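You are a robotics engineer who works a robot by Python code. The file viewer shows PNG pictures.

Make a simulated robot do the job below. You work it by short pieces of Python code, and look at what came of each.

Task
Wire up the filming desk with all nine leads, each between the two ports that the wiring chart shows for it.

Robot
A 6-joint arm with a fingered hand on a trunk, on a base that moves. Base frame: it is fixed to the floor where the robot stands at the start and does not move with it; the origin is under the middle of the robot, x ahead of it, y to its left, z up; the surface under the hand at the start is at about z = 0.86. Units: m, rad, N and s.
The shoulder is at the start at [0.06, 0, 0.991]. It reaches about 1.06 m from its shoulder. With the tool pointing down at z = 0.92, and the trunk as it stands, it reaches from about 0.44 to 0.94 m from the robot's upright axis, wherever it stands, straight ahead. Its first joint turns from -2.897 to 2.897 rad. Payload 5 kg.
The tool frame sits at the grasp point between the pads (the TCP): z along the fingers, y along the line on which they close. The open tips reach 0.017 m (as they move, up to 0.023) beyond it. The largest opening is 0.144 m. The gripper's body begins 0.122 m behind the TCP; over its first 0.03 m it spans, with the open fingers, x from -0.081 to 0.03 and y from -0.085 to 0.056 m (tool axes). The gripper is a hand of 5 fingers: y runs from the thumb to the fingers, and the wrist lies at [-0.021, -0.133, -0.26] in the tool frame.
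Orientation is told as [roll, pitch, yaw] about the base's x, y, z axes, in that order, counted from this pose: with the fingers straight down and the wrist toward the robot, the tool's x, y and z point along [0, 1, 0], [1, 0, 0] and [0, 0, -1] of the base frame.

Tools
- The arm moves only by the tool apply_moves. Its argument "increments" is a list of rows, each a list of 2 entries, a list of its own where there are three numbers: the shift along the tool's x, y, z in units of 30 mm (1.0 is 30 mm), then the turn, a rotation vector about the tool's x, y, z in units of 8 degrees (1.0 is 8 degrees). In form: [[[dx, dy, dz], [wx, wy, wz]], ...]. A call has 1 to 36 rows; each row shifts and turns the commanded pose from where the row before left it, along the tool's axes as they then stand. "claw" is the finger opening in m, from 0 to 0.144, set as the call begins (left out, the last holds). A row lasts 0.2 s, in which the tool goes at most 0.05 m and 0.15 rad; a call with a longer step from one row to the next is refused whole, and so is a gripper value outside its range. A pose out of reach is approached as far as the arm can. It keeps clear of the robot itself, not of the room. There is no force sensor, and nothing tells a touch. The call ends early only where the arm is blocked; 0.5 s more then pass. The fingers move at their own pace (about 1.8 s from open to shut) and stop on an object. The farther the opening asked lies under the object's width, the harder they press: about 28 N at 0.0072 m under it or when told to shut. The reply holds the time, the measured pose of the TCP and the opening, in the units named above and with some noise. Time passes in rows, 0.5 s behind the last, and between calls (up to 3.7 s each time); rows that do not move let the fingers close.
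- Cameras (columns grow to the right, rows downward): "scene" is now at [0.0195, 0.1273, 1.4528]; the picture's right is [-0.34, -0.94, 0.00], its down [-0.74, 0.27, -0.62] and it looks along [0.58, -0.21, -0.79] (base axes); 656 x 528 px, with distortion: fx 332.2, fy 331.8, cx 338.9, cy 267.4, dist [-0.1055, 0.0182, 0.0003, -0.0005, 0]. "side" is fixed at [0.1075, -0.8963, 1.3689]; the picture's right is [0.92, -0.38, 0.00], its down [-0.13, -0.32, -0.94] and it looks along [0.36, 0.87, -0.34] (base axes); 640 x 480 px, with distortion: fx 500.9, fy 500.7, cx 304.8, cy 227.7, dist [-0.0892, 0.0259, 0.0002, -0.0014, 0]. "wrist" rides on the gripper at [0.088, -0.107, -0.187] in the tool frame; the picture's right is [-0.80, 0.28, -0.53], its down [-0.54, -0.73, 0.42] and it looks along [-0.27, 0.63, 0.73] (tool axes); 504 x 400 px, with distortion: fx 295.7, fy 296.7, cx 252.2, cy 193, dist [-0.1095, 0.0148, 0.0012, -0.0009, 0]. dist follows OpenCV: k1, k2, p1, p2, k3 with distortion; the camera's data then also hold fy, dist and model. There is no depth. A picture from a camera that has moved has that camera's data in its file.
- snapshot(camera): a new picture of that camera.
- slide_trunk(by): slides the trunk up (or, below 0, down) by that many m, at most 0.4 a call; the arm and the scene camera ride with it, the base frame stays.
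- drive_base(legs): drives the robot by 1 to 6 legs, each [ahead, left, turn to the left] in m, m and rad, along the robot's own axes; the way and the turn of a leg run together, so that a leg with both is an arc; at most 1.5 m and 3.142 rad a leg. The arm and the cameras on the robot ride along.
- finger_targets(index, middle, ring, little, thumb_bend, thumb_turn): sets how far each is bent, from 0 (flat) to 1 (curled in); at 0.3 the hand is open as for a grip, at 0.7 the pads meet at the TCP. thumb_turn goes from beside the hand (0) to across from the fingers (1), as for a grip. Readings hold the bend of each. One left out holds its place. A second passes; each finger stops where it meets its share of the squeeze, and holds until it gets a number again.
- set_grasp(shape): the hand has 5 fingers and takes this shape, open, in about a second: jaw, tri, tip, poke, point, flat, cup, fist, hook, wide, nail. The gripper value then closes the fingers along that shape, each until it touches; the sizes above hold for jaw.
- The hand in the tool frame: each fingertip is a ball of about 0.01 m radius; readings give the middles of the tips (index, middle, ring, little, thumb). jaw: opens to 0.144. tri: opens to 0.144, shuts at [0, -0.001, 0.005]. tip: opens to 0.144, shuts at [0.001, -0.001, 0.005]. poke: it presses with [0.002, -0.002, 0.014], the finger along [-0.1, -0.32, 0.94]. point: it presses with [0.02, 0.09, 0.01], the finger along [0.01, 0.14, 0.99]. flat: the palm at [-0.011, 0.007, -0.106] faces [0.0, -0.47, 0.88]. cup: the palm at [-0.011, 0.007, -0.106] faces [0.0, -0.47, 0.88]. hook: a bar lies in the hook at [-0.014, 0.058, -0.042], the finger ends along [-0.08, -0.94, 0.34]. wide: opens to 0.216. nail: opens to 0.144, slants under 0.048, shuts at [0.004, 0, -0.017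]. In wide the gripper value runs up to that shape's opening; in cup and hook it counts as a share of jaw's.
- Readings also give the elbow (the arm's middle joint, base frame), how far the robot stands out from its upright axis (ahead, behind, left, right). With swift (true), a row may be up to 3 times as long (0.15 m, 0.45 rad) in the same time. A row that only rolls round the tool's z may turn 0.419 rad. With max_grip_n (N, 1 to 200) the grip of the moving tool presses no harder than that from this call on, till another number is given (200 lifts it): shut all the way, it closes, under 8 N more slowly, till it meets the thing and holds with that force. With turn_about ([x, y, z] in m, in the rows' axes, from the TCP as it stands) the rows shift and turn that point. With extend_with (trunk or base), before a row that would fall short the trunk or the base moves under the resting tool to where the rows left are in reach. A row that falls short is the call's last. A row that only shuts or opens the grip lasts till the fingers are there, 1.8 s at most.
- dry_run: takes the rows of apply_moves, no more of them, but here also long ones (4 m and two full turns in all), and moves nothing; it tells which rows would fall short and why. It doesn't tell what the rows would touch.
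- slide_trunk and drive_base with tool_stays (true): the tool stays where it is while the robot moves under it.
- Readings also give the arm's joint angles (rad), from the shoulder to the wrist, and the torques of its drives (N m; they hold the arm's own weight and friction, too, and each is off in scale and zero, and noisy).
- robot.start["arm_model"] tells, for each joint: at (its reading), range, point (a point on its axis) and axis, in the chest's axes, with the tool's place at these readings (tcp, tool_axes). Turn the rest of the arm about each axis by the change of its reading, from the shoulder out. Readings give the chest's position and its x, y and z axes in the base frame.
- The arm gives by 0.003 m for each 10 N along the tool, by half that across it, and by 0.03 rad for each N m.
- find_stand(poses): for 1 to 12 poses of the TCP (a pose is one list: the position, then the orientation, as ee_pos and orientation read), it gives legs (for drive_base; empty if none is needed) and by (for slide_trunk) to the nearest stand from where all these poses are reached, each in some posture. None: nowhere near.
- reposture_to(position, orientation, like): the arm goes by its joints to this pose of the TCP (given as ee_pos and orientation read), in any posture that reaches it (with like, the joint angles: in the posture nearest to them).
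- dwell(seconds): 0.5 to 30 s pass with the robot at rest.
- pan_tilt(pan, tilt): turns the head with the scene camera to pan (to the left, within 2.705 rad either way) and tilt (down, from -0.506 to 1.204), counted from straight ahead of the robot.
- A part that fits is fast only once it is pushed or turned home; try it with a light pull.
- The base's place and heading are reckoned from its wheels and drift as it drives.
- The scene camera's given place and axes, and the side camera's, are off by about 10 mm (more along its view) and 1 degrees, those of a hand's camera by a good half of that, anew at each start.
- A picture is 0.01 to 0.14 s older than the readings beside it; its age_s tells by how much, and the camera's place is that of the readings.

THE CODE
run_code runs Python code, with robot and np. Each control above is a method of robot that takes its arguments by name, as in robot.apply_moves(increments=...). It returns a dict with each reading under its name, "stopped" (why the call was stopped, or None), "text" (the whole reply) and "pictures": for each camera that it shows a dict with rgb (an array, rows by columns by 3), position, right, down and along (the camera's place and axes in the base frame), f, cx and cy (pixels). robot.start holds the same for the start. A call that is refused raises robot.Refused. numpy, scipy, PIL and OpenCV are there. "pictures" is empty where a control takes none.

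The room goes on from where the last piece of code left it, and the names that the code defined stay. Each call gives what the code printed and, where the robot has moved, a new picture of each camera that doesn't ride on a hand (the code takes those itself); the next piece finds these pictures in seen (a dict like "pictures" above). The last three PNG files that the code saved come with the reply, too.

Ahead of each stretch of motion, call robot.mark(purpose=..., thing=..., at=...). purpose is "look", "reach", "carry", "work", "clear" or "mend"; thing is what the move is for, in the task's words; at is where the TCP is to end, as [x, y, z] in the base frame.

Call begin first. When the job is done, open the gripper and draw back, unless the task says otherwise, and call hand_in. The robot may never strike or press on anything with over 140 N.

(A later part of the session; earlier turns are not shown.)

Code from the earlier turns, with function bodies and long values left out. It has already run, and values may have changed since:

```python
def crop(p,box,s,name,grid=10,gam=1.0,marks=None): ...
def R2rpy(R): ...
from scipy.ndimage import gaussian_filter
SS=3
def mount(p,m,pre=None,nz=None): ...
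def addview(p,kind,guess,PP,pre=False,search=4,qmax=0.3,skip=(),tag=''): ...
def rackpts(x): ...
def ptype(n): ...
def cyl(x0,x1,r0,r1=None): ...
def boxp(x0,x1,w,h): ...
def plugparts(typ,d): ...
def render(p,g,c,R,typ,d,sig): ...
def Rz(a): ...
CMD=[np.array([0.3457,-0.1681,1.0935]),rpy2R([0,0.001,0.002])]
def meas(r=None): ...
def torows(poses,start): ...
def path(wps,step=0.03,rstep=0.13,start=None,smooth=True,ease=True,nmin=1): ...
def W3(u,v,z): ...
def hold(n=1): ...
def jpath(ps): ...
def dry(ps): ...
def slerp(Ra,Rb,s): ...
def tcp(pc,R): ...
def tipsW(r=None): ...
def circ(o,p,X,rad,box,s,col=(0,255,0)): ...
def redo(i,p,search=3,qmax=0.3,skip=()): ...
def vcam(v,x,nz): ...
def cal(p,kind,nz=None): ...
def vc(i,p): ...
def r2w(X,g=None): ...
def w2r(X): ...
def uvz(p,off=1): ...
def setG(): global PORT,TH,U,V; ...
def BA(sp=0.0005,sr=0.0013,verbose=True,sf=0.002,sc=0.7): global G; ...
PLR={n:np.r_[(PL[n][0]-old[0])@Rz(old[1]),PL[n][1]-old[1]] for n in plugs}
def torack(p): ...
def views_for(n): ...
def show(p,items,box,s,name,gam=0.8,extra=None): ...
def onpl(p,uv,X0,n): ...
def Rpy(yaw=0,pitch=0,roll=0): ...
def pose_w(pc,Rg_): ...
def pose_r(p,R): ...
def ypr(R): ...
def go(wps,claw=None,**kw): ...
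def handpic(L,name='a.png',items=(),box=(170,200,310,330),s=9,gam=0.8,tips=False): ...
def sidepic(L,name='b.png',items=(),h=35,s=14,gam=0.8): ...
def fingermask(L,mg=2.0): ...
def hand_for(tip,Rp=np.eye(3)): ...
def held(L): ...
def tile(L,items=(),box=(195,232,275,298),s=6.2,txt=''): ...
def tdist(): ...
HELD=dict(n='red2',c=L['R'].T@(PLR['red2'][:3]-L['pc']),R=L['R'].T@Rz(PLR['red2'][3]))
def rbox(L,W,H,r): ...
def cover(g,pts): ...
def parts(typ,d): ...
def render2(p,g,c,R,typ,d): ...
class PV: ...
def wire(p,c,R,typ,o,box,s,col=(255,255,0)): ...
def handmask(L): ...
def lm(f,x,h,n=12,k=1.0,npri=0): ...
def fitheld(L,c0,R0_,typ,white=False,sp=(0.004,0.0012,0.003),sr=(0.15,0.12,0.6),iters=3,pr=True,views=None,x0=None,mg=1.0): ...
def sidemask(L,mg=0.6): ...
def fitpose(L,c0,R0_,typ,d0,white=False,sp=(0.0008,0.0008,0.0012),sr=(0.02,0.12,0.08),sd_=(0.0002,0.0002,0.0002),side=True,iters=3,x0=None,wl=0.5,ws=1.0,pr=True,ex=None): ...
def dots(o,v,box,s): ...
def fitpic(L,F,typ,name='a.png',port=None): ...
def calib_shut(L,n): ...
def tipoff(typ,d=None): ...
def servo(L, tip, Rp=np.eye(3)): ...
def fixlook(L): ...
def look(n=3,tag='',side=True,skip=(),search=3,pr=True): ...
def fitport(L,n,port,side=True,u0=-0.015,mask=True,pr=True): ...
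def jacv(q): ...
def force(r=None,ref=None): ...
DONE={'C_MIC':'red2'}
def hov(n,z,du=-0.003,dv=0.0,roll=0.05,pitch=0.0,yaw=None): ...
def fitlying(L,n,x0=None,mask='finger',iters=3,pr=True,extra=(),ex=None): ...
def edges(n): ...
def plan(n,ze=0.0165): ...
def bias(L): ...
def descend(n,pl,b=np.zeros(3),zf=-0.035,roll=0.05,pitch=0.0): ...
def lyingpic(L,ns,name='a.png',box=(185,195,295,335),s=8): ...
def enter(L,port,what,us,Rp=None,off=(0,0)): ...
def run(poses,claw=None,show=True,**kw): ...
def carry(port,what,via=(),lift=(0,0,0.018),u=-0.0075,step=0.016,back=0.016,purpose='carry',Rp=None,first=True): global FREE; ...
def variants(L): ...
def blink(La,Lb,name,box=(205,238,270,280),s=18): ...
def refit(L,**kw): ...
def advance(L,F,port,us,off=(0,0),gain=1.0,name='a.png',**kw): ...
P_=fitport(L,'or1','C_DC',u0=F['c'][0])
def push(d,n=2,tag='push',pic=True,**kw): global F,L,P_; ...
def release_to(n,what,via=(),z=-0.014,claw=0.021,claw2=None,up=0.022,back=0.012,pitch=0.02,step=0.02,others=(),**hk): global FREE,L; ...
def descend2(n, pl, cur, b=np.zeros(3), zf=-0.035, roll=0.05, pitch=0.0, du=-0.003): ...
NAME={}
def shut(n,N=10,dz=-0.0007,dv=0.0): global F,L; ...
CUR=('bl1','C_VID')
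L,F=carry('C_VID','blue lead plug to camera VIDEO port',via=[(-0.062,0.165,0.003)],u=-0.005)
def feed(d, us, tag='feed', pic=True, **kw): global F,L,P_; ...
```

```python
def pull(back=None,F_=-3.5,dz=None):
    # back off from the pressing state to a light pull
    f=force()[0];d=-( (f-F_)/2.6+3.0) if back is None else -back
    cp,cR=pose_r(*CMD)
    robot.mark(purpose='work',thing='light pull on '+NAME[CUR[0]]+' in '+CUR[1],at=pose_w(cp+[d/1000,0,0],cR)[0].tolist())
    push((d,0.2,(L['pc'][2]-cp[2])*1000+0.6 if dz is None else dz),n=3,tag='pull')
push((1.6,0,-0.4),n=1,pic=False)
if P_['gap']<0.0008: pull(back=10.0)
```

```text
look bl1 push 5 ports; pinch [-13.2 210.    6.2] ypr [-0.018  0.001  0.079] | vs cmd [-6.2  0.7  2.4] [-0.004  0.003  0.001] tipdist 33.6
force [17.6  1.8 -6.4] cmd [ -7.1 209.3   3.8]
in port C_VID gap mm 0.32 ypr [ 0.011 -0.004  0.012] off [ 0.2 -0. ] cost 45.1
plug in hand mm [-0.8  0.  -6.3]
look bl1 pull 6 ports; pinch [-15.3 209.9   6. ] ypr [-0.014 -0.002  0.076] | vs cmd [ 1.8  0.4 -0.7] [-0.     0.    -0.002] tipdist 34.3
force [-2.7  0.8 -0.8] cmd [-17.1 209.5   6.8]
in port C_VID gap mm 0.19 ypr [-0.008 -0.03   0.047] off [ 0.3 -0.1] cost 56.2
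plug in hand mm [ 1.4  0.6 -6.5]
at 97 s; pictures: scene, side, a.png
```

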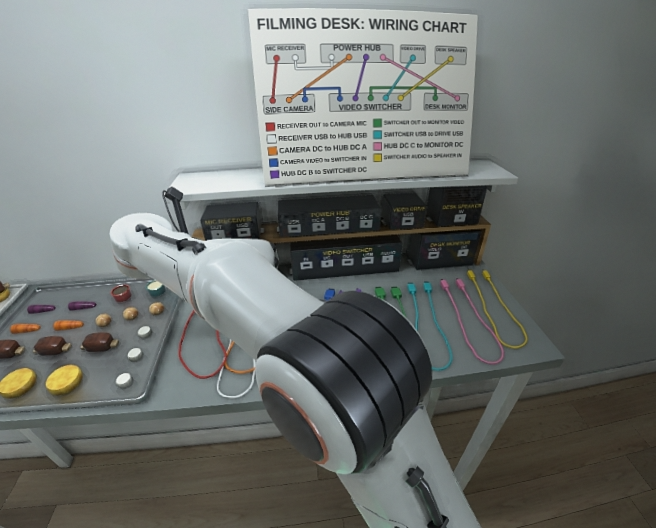

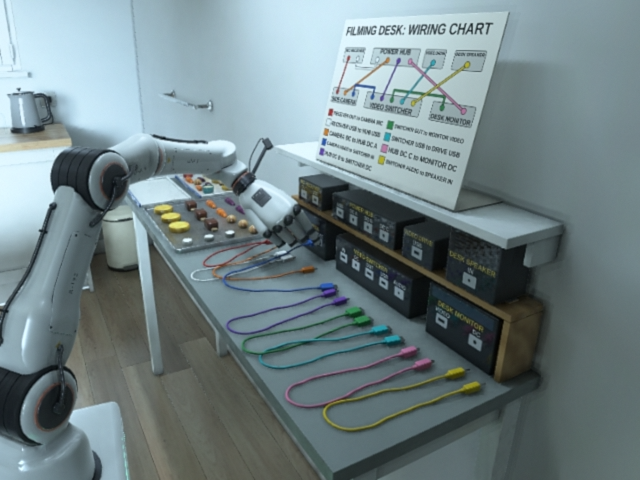

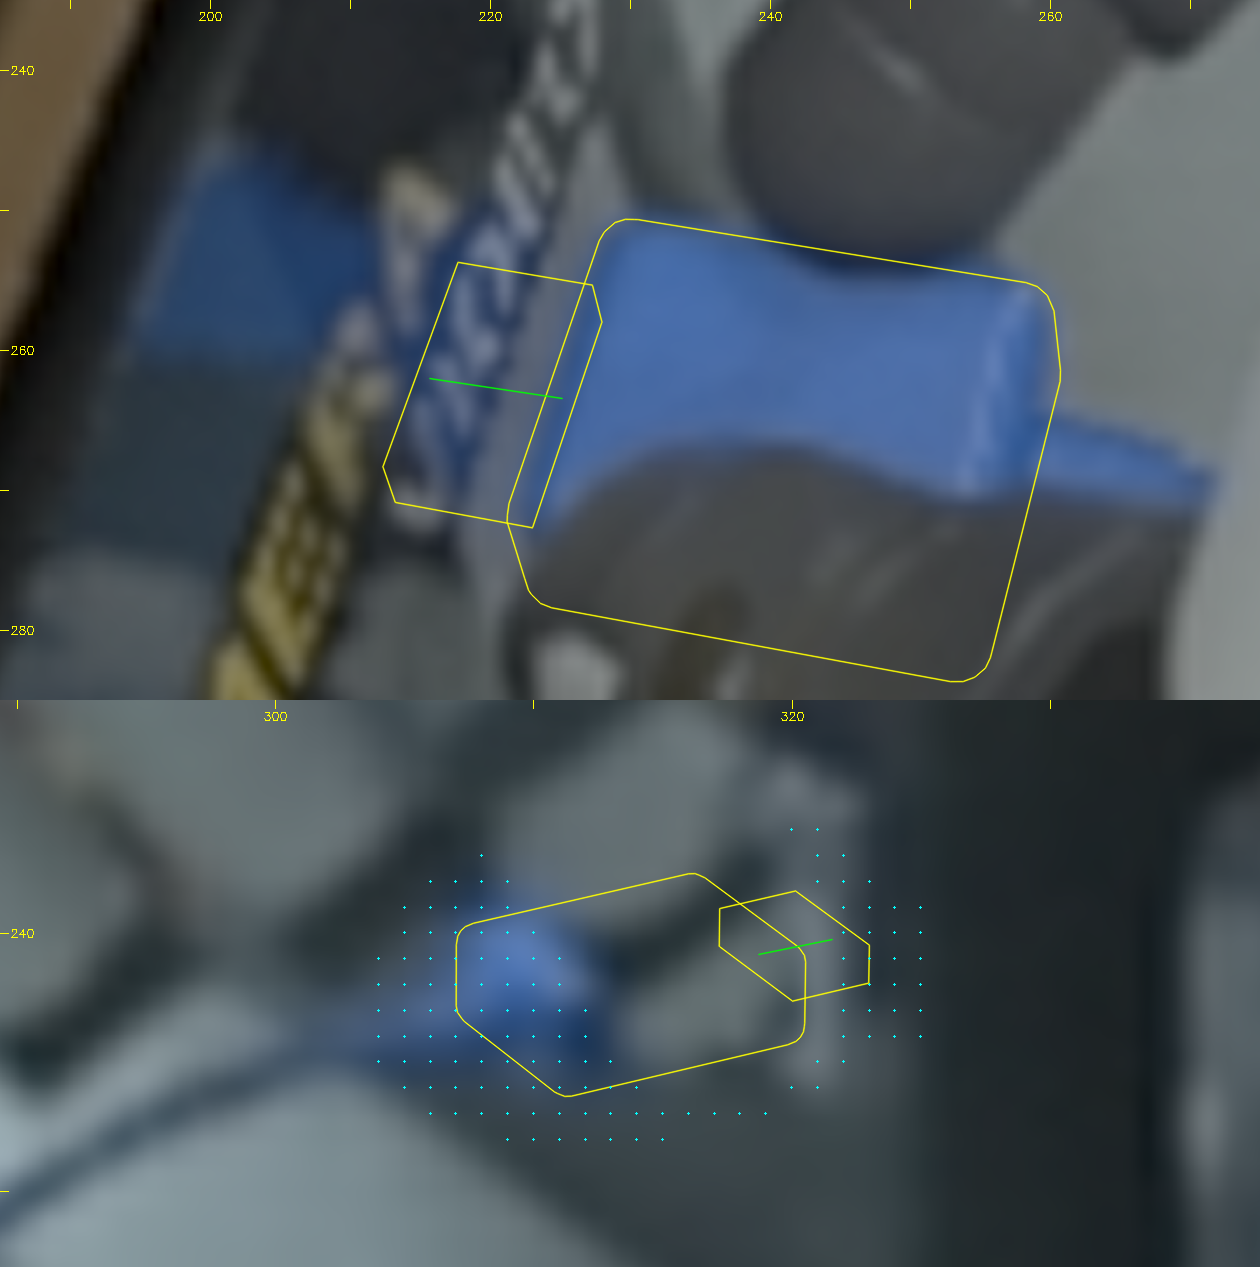

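```python
L=release_to('bl2','blue lead, right plug',via=[(-0.055,0.15,0.025),(-0.075,0.085,0.002)],claw=0.0225,others=('pu1',),dv=0.006,roll=0.09,z=-0.016,pitch=0.02)
print(edges('bl2'),(L['tips']*1000).round(1))
```

```text
t 100.9 stop None uvz [-0.0836  0.0604 -0.0131] err mm [-0.7 -0.4 -0.9] rot [0.001 0.001 0.005] w 0.0259 
   tips [0.0012, 0.0216, 0.0053] [-0.0003, -0.0236, 0.0039] tau [0.43, -19.62, -0.13, -13.1, -2.5, -0.31, -0.09] chestz 0.8612
look bl2 hover 10 ports; pinch [-79.7  61.7 -17.6] ypr [-0.002  0.019  0.092] | vs cmd [ 0.  -0.  -1.6] [ 0.006 -0.001  0.002] tipdist 45.2
lying bl2 [-71.2  53.3 -38.7] -0.333 moved [ 5.57 -2.33 -0.32] cost/n 1.6
lying pu1 [-82.3  25.5 -37.8] 0.066 moved [ 0.26 -0.23  0.03] cost/n 1.1
{1: (np.float64(0.08764469956700366), 0.012, 'or2'), -1: (np.float64(0.02090234363966724), 0.012, 'pu1')} [[-79.8  39.  -17.7]
 [-79.4  84.3 -16.2]]
at 101 s; pictures: scene, side, a.png
```

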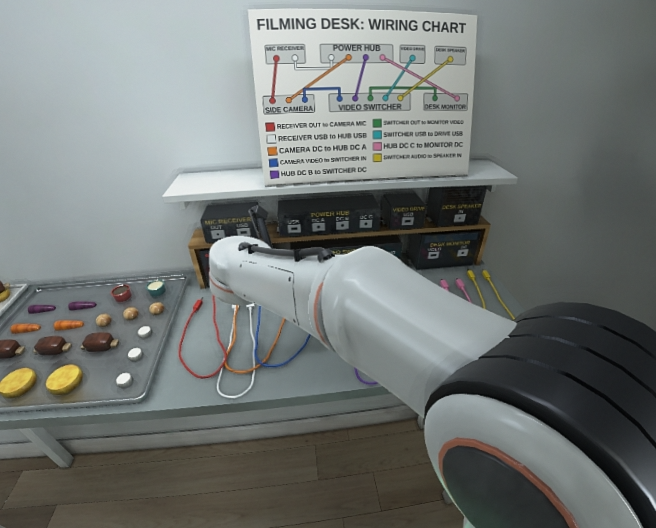

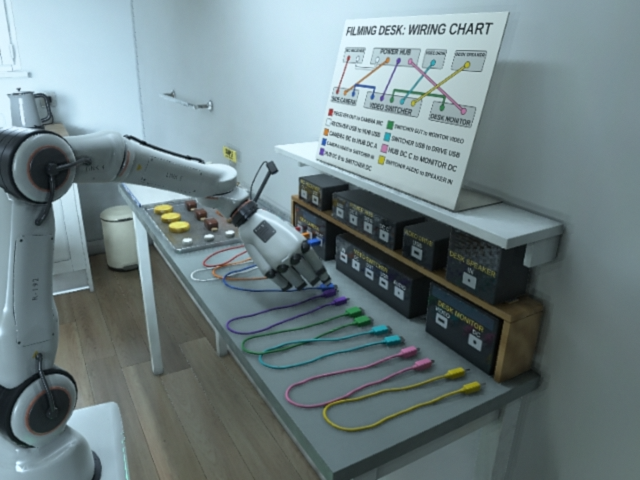

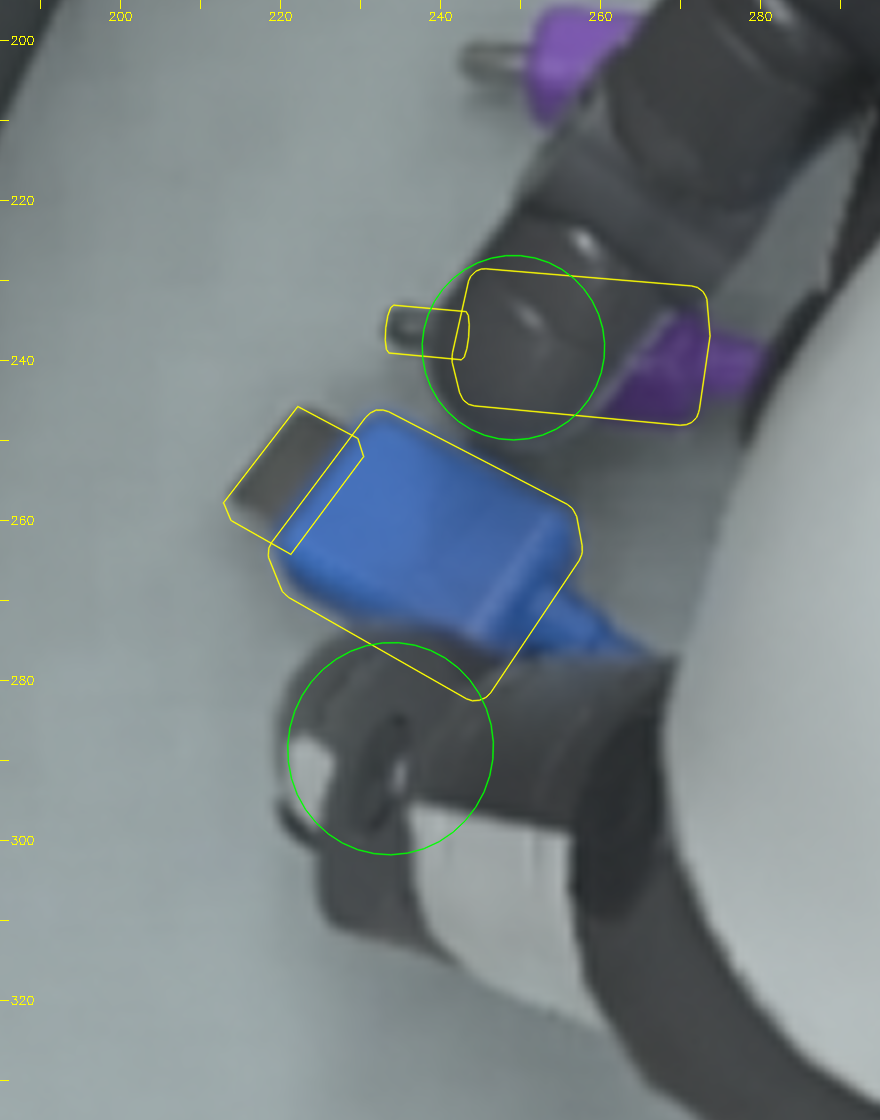

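```python
Rh=Rpy(-0.2,0.02,0.09)
robot.mark(purpose='reach',thing=NAME['bl2']+' (ease it off its neighbour)',at=pose_w(np.array([-0.0736,0.077,-0.0258]),Rh)[0].tolist())
ps=path([pose_w(np.array([-0.0736,0.0612,-0.0244]),Rh)],step=0.005,rstep=0.08)
ps+=[pose_w(np.array([-0.0736,0.0612+d/1000,-0.0244-z/1000]),Rh) for d,z in((1.5,0.5),(5,1),(9,1.3),(13,1.4),(16,1.4))]
run(ps)
L=look(tag='bl2 slid',n=4,skip=tuple(DONE));print(force(),(L['tips']*1000).round(1).tolist())
PLR['bl2']=fitlying(L,'bl2',x0=PLR['bl2']+[0,0.015,0,0.05],iters=5);PLR['pu1']=fitlying(L,'pu1')
lyingpic(L,('bl2','pu1'))
```

```text
t 102.9 stop None uvz [-0.078   0.0778 -0.0225] err mm [-1.   0.9 -0.5] rot [-0.002  0.002  0.004] w 0.0242 
   tips [0.001, 0.0217, 0.006] [-0.0003, -0.0236, 0.0039] tau [0.77, -22.29, -0.16, -11.28, -1.92, -0.42, -0.18] chestz 0.8612
look bl2 slid 10 ports; pinch [-73.9  77.8 -26.6] ypr [-0.195  0.022  0.087] | vs cmd [-0.3  0.6 -0.8] [ 0.005  0.003 -0.002] tipdist 45.4
[-0.2  0.1 -1.9] [[-78.0, 55.5, -27.4], [-69.3, 100.0, -25.4]]
lying bl2 [-69.8  68.6 -38.7] -0.41 moved [ 1.38  0.31 -0.13] cost/n 2.1
lying pu1 [-82.1  25.9 -37.8] 0.05 moved [ 0.18  0.37 -0.02] cost/n 0.8
at 103 s; pictures: scene, side, a.png
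```

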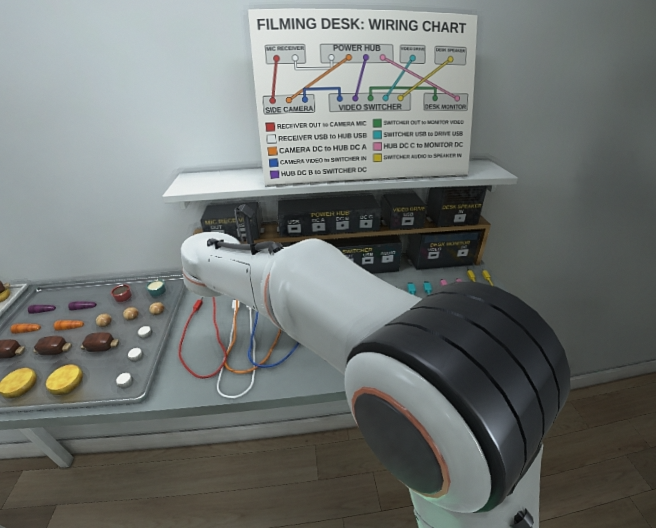

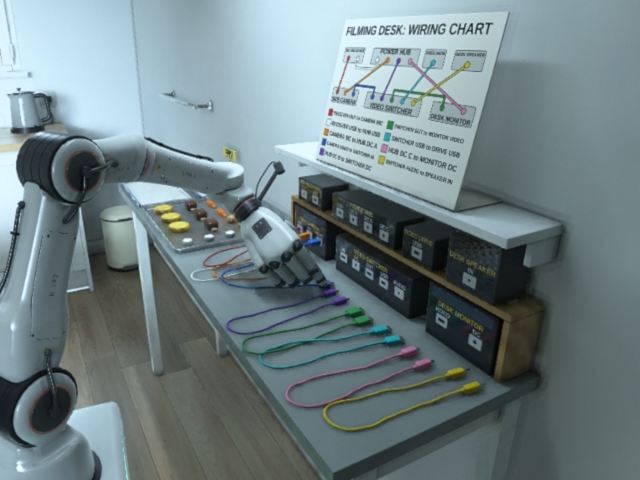

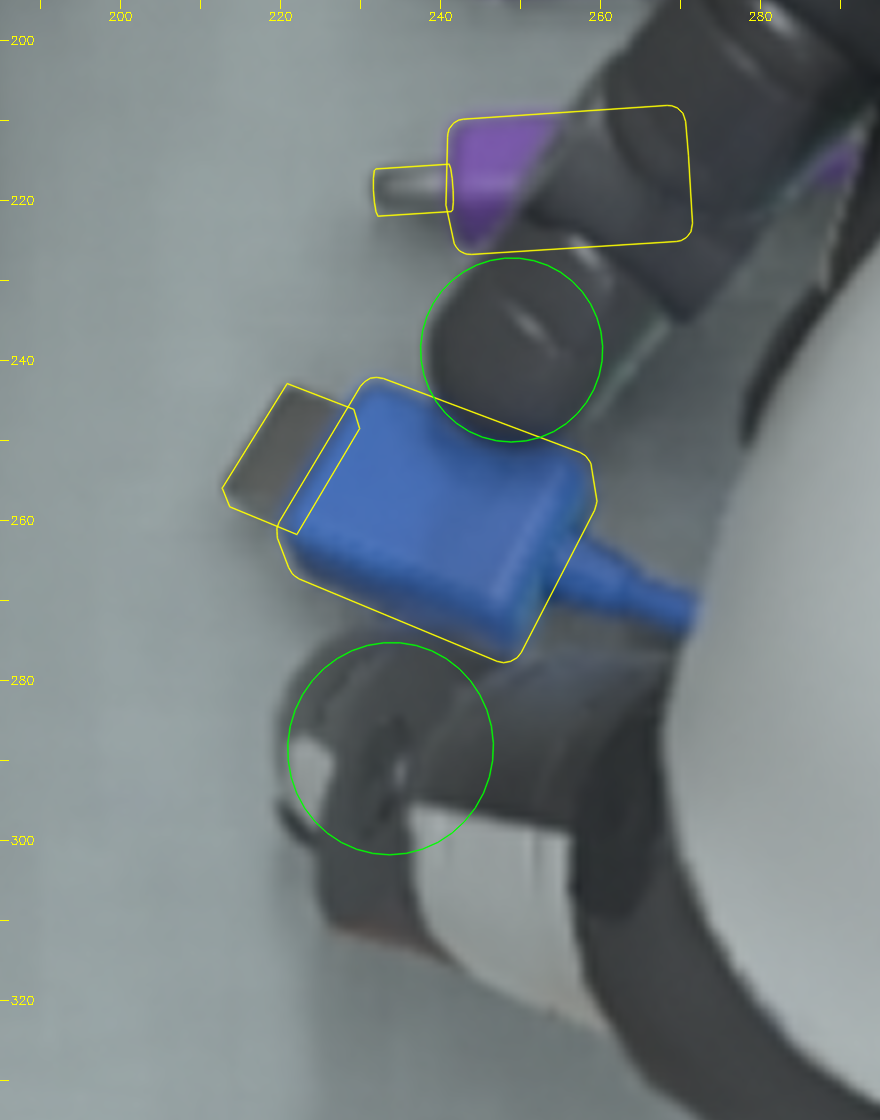

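```python
def down(n,dv=0.0008,roll=0.10,pitch=0.01,yaw=None,zf=-0.036,du=-0.003,z1=None,claw=None,step=0.005,check=True,others=()):
    global L
    k=dict(du=du,dv=dv,roll=roll,pitch=pitch,yaw=yaw)
    robot.mark(purpose='reach',thing=NAME[n],at=pose_w(*hov(n,zf,**k))[0].tolist())
    W=([hov(n,z1,**k)] if z1 is not None else [])+[hov(n,zf,**k)]
    go(W,step=step,rstep=0.08,claw=claw,max_grip_n=20,show=False)
    L=look(tag=n+' open',n=3,skip=tuple(DONE));print(force(),(L['tips']*1000).round(1).tolist())
    for m in (n,)+tuple(others): PLR[m]=fitlying(L,m)
    print('tips in plug frame',(((L['tips']-PLR[n][:3])@Rz(PLR[n][3]))*1000).round(1).tolist())
    lyingpic(L,(n,)+tuple(others),name='b.png')
down('bl2',yaw=-0.39,z1=-0.0265,du=-0.0035)
if L['pc'][2]<-0.0338: shut('bl2',dz=-0.0002)
```

```text
look bl2 open 0 ports; pinch [-73.5  69.  -34.3] ypr [-0.389  0.008  0.094] | vs cmd [-0.8 -1.7  1.7] [ 0.001  0.001 -0.006] tipdist 43.9
[ 0.8 -0.3 -7.7] [[-82.2, 49.5, -34.3], [-64.7, 89.8, -32.9]]
Traceback (most recent call last):
  File "code37", line 6, in lm
    r=f(x);c=cost(r)
  File "code50", line 12, in <lambda>
    x,cst,sd,r=lm(lambda x:np.r_[np.concatenate([v.res(np.r_[x[:2],ZC[typ]],Rz(x[2])) for v in vs])*0.2,(x-xs)/[0.01,0.01,0.2]],x,[1e-4,1e-4,4e-3],npri=3,k=0.5)
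                                                 ~~~~~^^^^^^^^^^^^^^^^^^^^^^^^^^^^^^^
  File "code34", line 48, in res
    Ls,sil=render2(s.p,s.g,c,R,s.typ,d);A=np.stack([down(l,s.sig)[s.m] for l in Ls],1);out=1-A[:,:5].sum(1)
                                                    ~~~~^^^^^^^^^
  File "code89", line 4, in down
    robot.mark(purpose='reach',thing=NAME[n],at=pose_w(*hov(n,zf,**k))[0].tolist())
                                     ~~~~^^^
TypeError: unhashable type: 'numpy.ndarray'
at 105 s; pictures: scene, side
```

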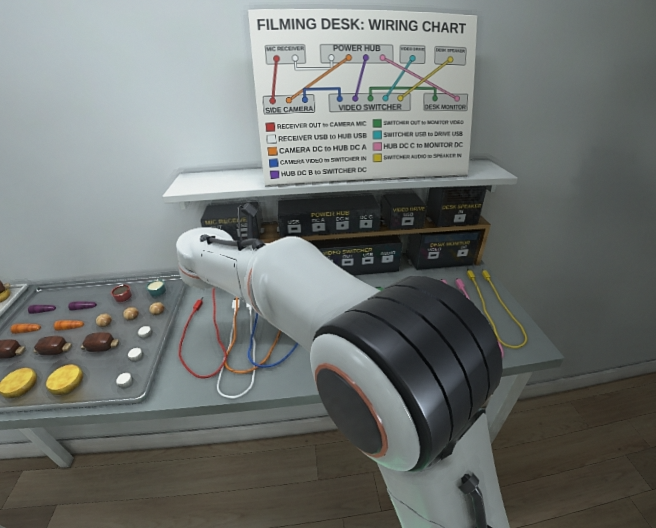

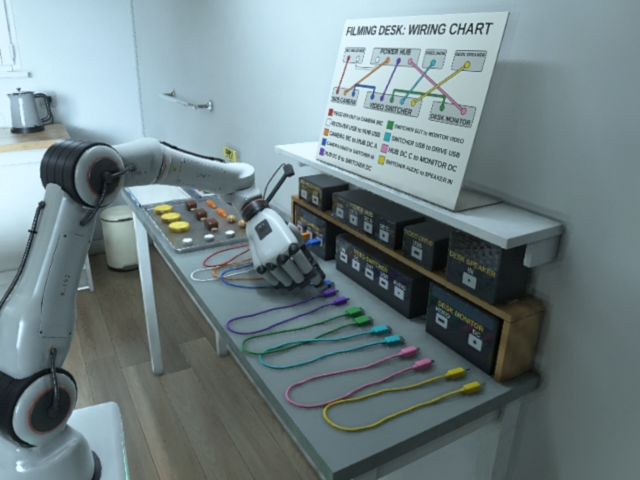

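```python
lower=down
def down(a,sig,ss=SS):
    a=gaussian_filter(a,sig*ss,mode='nearest'); h,w=a.shape
    return a.reshape(h//ss,ss,w//ss,ss).mean((1,3))
L=look(tag='bl2 open',n=3,skip=tuple(DONE))
PLR['bl2']=fitlying(L,'bl2')
print('tips in plug frame',(((L['tips']-PLR['bl2'][:3])@Rz(PLR['bl2'][3]))*1000).round(1).tolist())
lyingpic(L,('bl2','pu1'),name='b.png')
```

```text
look bl2 open 9 ports; pinch [-73.2  69.9 -34.2] ypr [-0.39   0.01   0.094] | vs cmd [-0.5 -0.8  1.8] [ 0.     0.003 -0.005] tipdist 43.9
lying bl2 [-69.3  68.9 -38.7] -0.405 moved [0.51 0.29 0.  ] cost/n 2.2
tips in plug frame [[-4.4, -21.9, 4.5], [-4.2, 22.0, 5.9]]
at 105 s; pictures: b.png
```

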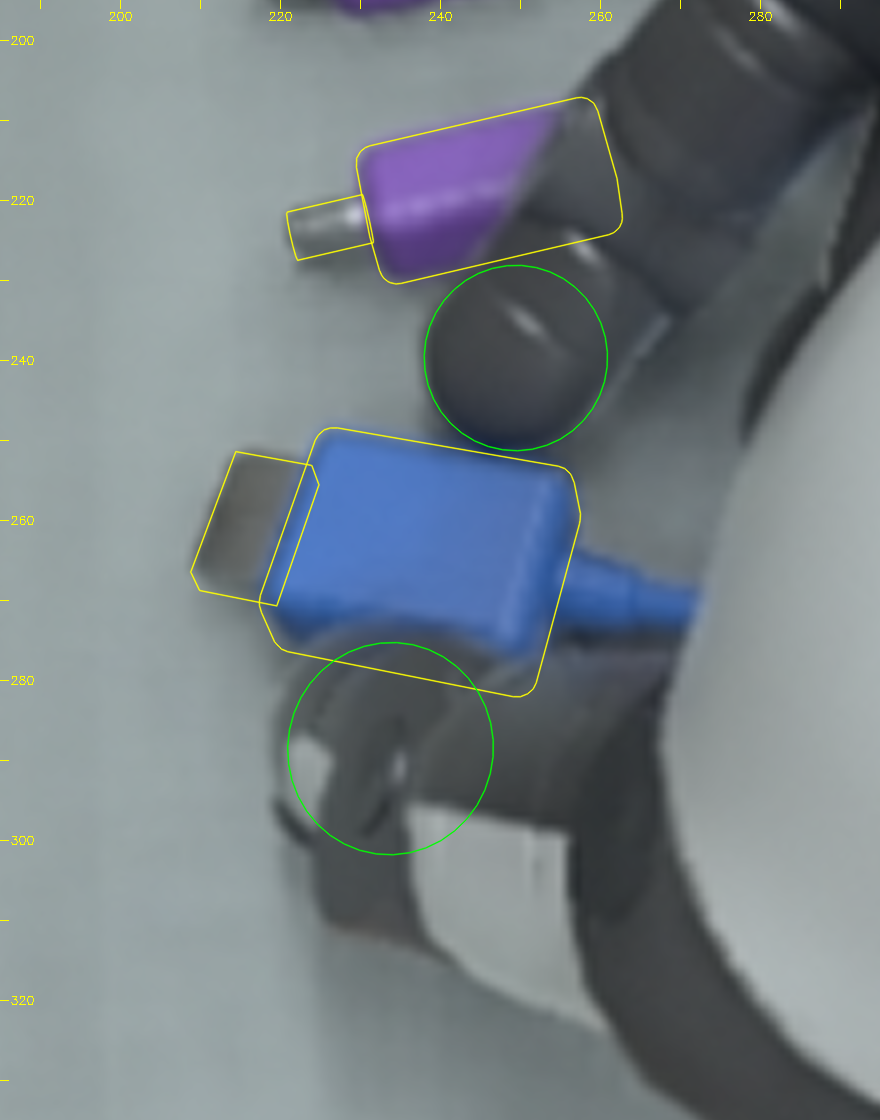

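```python
shut('bl2',dz=0.0)
```

```text
look bl2 shut 10 ports; pinch [-73.2  69.5 -34.6] ypr [-0.39   0.011  0.095] | vs cmd [-0.5 -1.2  1.4] [-0.     0.003 -0.005] tipdist 36.8
[ 0.4  1.2 -6.9] [[-80.0, 52.1, -34.1], [-65.8, 86.1, -32.3]]
fit c [-69.2  68.  -38.7] ypr [-0.401 -0.     0.016] TIP [-48.9  59.4 -38.7] d [ 0.  -0.9  0. ] [ 0.004 -0.     0.016] [-0.1 -0.7 -0. ] cost 40.1 sd [0.12 0.16 0.05 0.01 0.   0.02]
in hand [ 4.3 -0.2 -4. ] [-0.01  -0.012 -0.079]
at 105 s; pictures: scene, side, a.png
```

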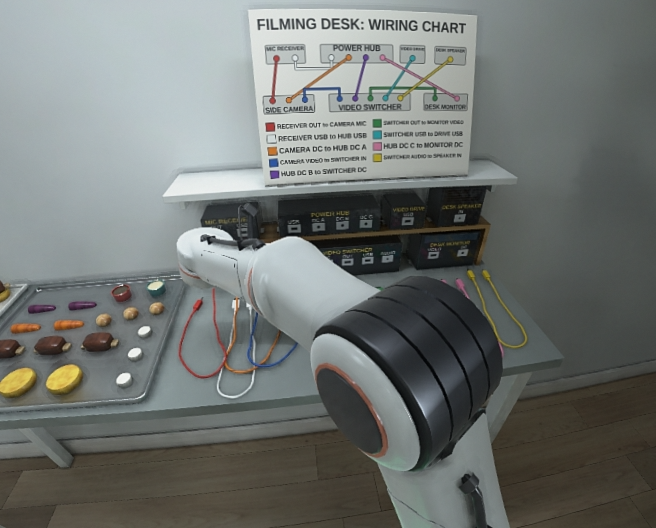

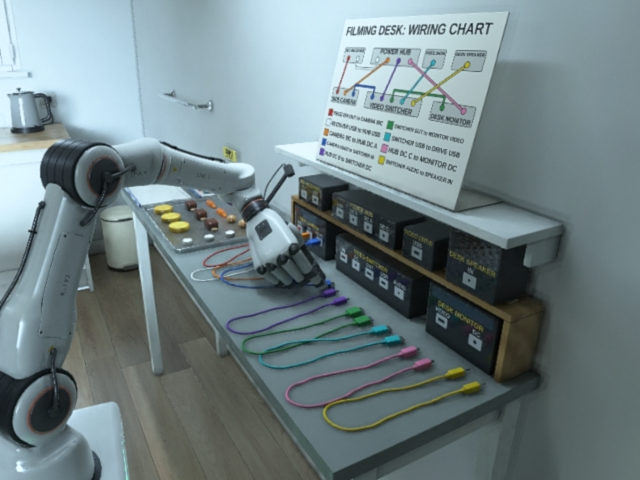

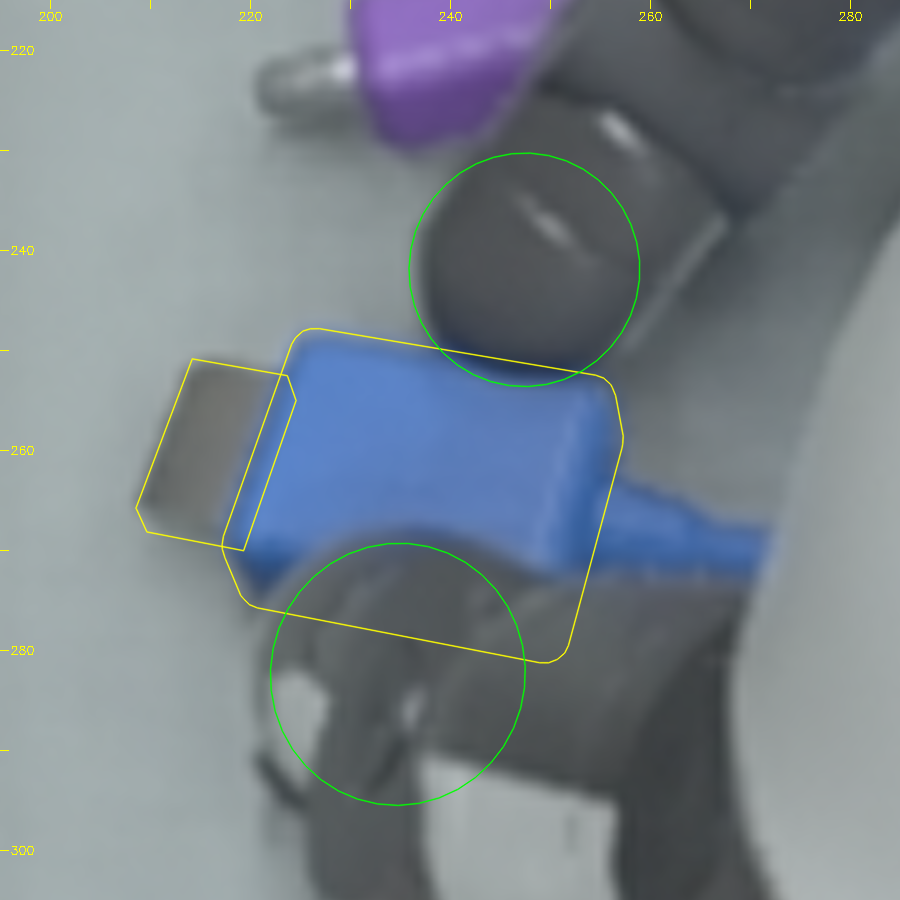

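```python
CUR=('bl2','W_IN')
L,F=carry('W_IN','blue lead plug to switcher IN port',via=[(-0.060,0.090,0.001)],u=-0.005,step=0.012)
print(HELD['c']*1000,ypr(HELD['R']))
```

```text
t 108.0 stop None uvz [-0.0341  0.1001  0.008 ] err mm [ 0.6  0.6 -0.8] rot [-0.001 -0.001 -0.002] w 0.0212 
   tips [0.0017, 0.0176, 0.005] [0.0001, -0.0198, 0.004] tau [1.07, -24.43, -0.16, -12.79, -2.53, -0.65, 0.01] chestz 0.8612
look bl2 pre 10 ports; pinch [-30.4 100.5   3.3] ypr [0.01  0.01  0.077] | vs cmd [ 1.   0.1 -1.7] [-0.001 -0.001 -0.001] tipdist 37.4
fit c [-26.2 100.9  -1.5] ypr [-0.004 -0.006 -0.006] TIP [ -4.3 100.8  -1.4] d [-0.2  0.2 -0.7] [-0.004 -0.005 -0.005] [-0.3 -0.1 -0. ] cost 26.1 sd [0.25 0.24 0.51 0.01 0.02 0.03]
[ 4.2037 -0.071  -4.7678] [-0.013  -0.017  -0.0834]
at 108 s; pictures: scene, side, a.png
```

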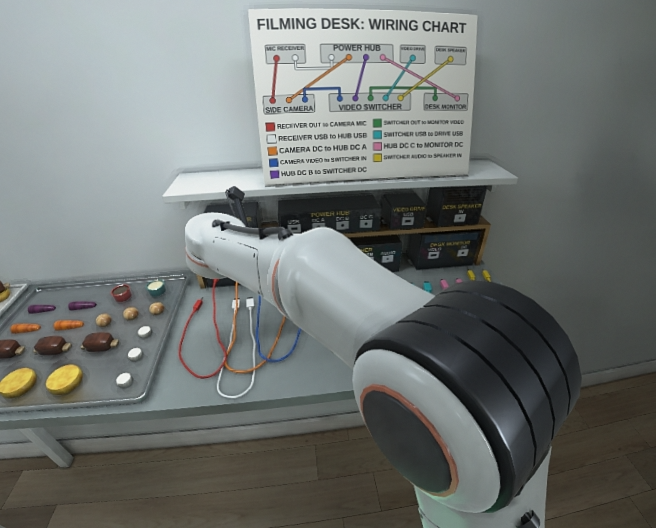

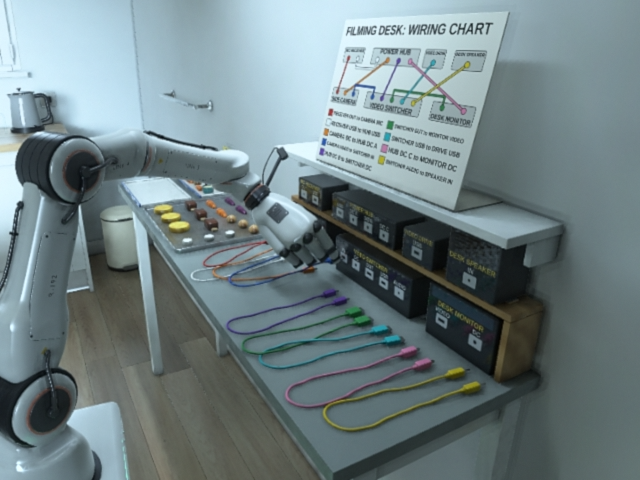

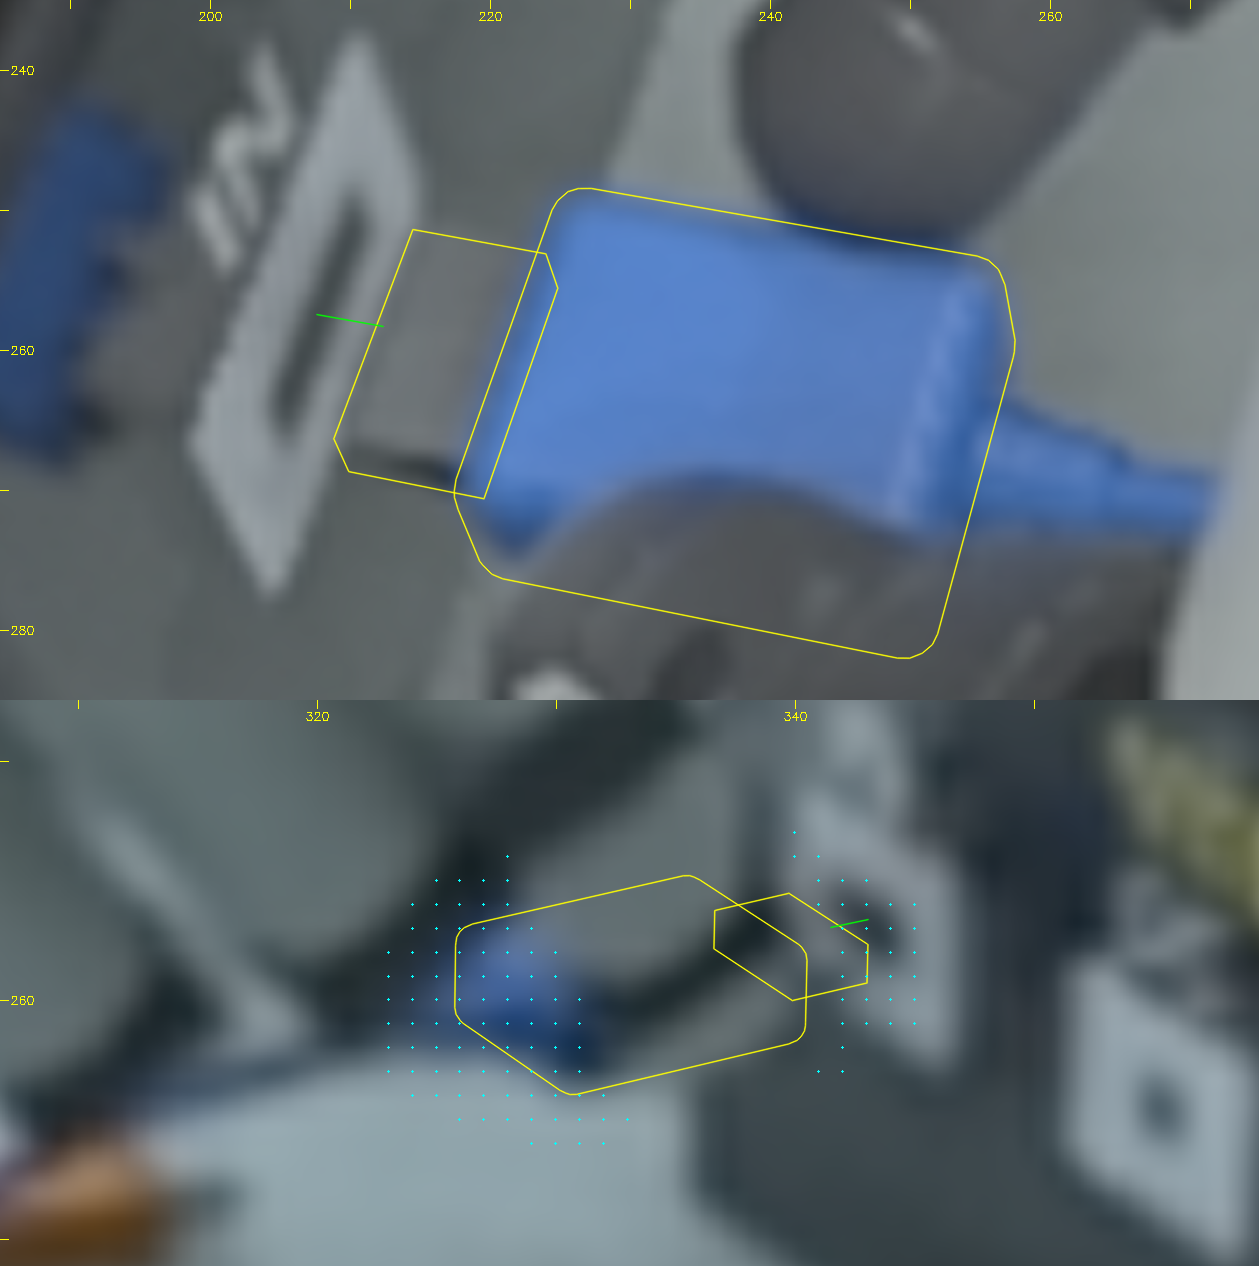

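```python
feed((-0.9,0.5),(2.3,4.3,5.6))
crop(L['cam'],(195,232,245,282),20,'b.png',gam=0.7)
```

```text
look bl2 feed 10 ports; pinch [-26.  100.3   3.9] ypr [0.01  0.01  0.078] | vs cmd [-0.2  0.7 -1.6] [-0.001 -0.001 -0.001] tipdist 37.4
force [ 2.4  0.1 -0.5] cmd [-25.8  99.6   5.5]
fit c [-22.1 100.7  -0.2] ypr [-0.003 -0.059  0.008] TIP [ -0.2 100.6   1.1] d [-0.6  0.3 -0.1] [-0.003 -0.058  0.009] [-0.4 -0.1 -0. ] cost 26.7 sd [0.22 0.21 0.33 0.01 0.02 0.04]
at 109 s; pictures: scene, side, a.png, b.png
```

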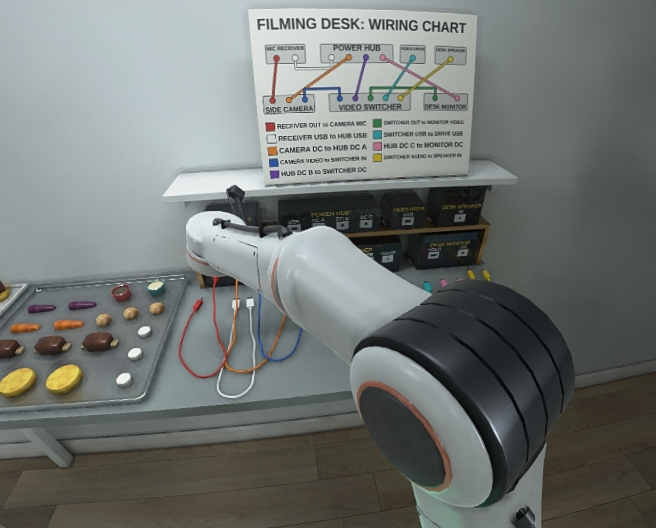

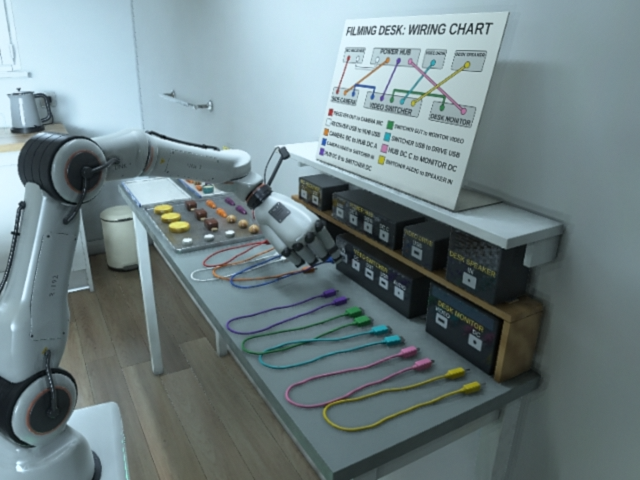

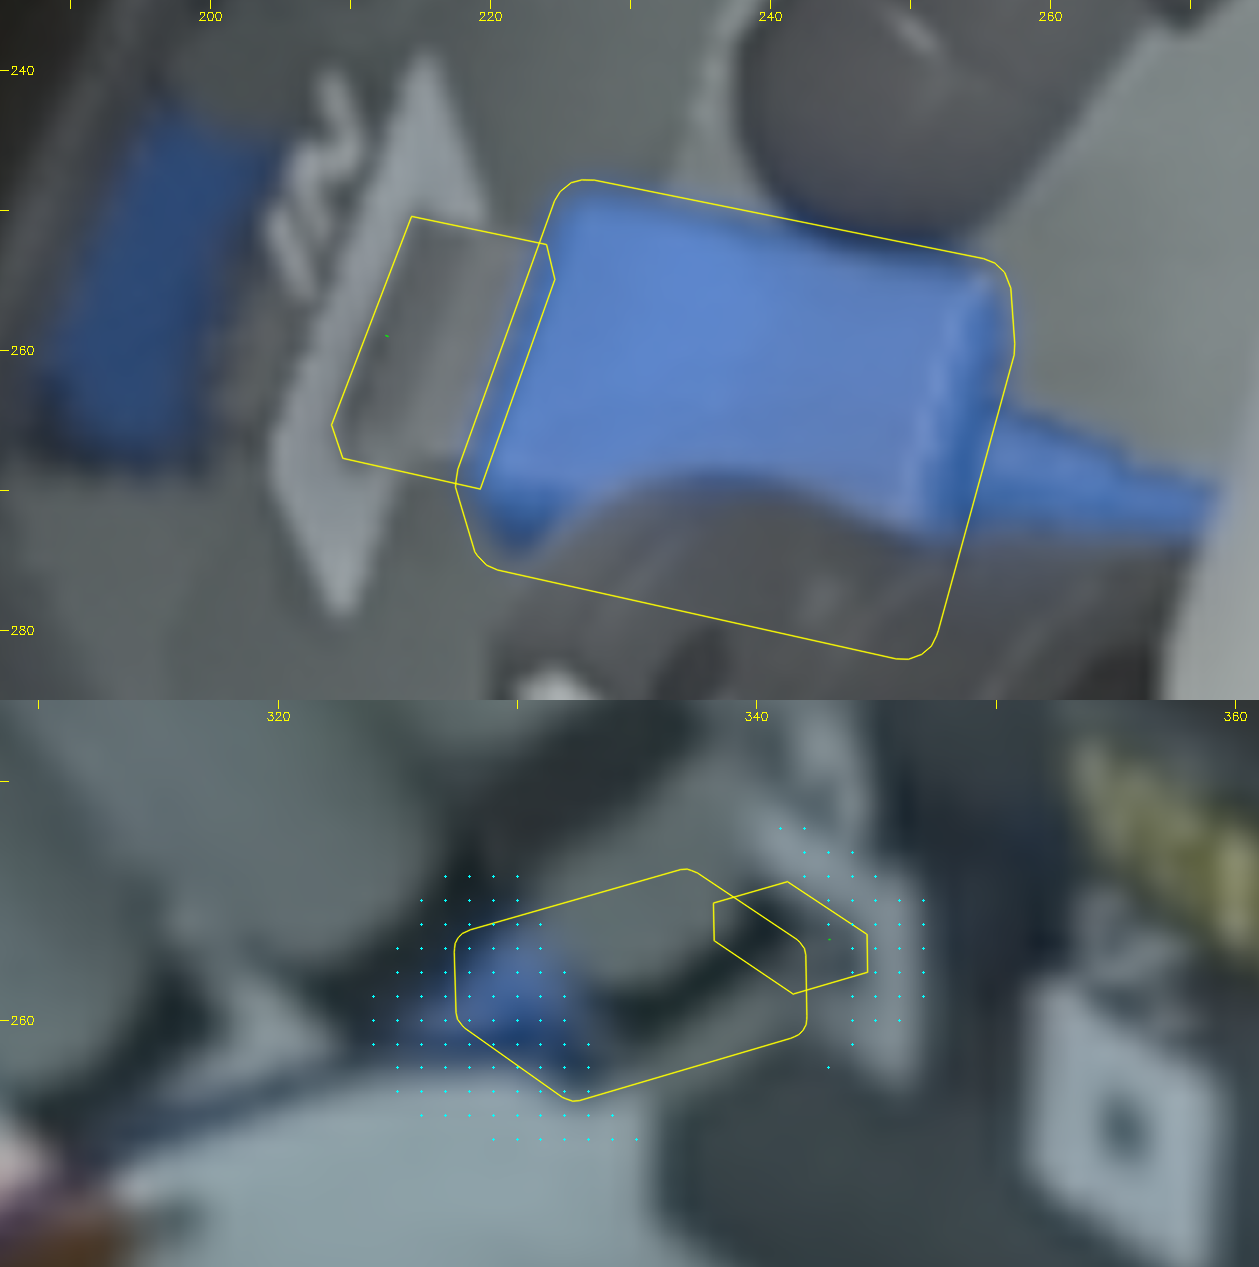

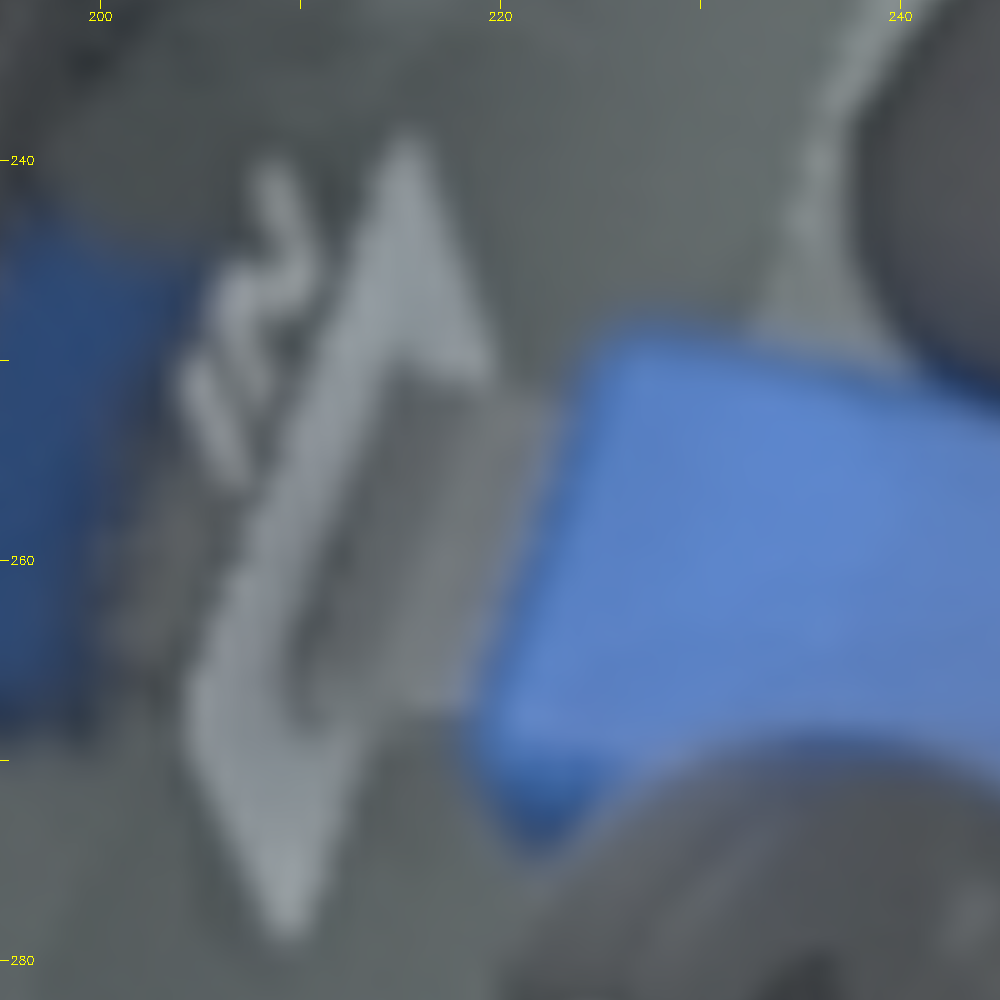

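```python
def work(): 
    cp,cR=pose_r(*CMD);robot.mark(purpose='work',thing='press '+NAME[CUR[0]]+' into '+CUR[1],at=pose_w(cp+[0.008,0,0],cR)[0].tolist())
work();push((4,-0.3,0.2),n=2,claw=0.0,max_grip_n=15)
```

```text
look bl2 push 8 ports; pinch [-23.2  99.7   5.8] ypr [0.009 0.01  0.078] | vs cmd [-1.4  0.5  0.1] [-0.001 -0.001 -0.001] tipdist 34.7
force [ 6.2  0.5 -1.1] cmd [-21.8  99.3   5.7]
in port W_IN gap mm 6.91 ypr [ 0.012  0.013 -0.036] off [0.2 0. ] cost 17.1
plug in hand mm [ 2.6  0.3 -5.6]
at 110 s; pictures: scene, side, a.png
```

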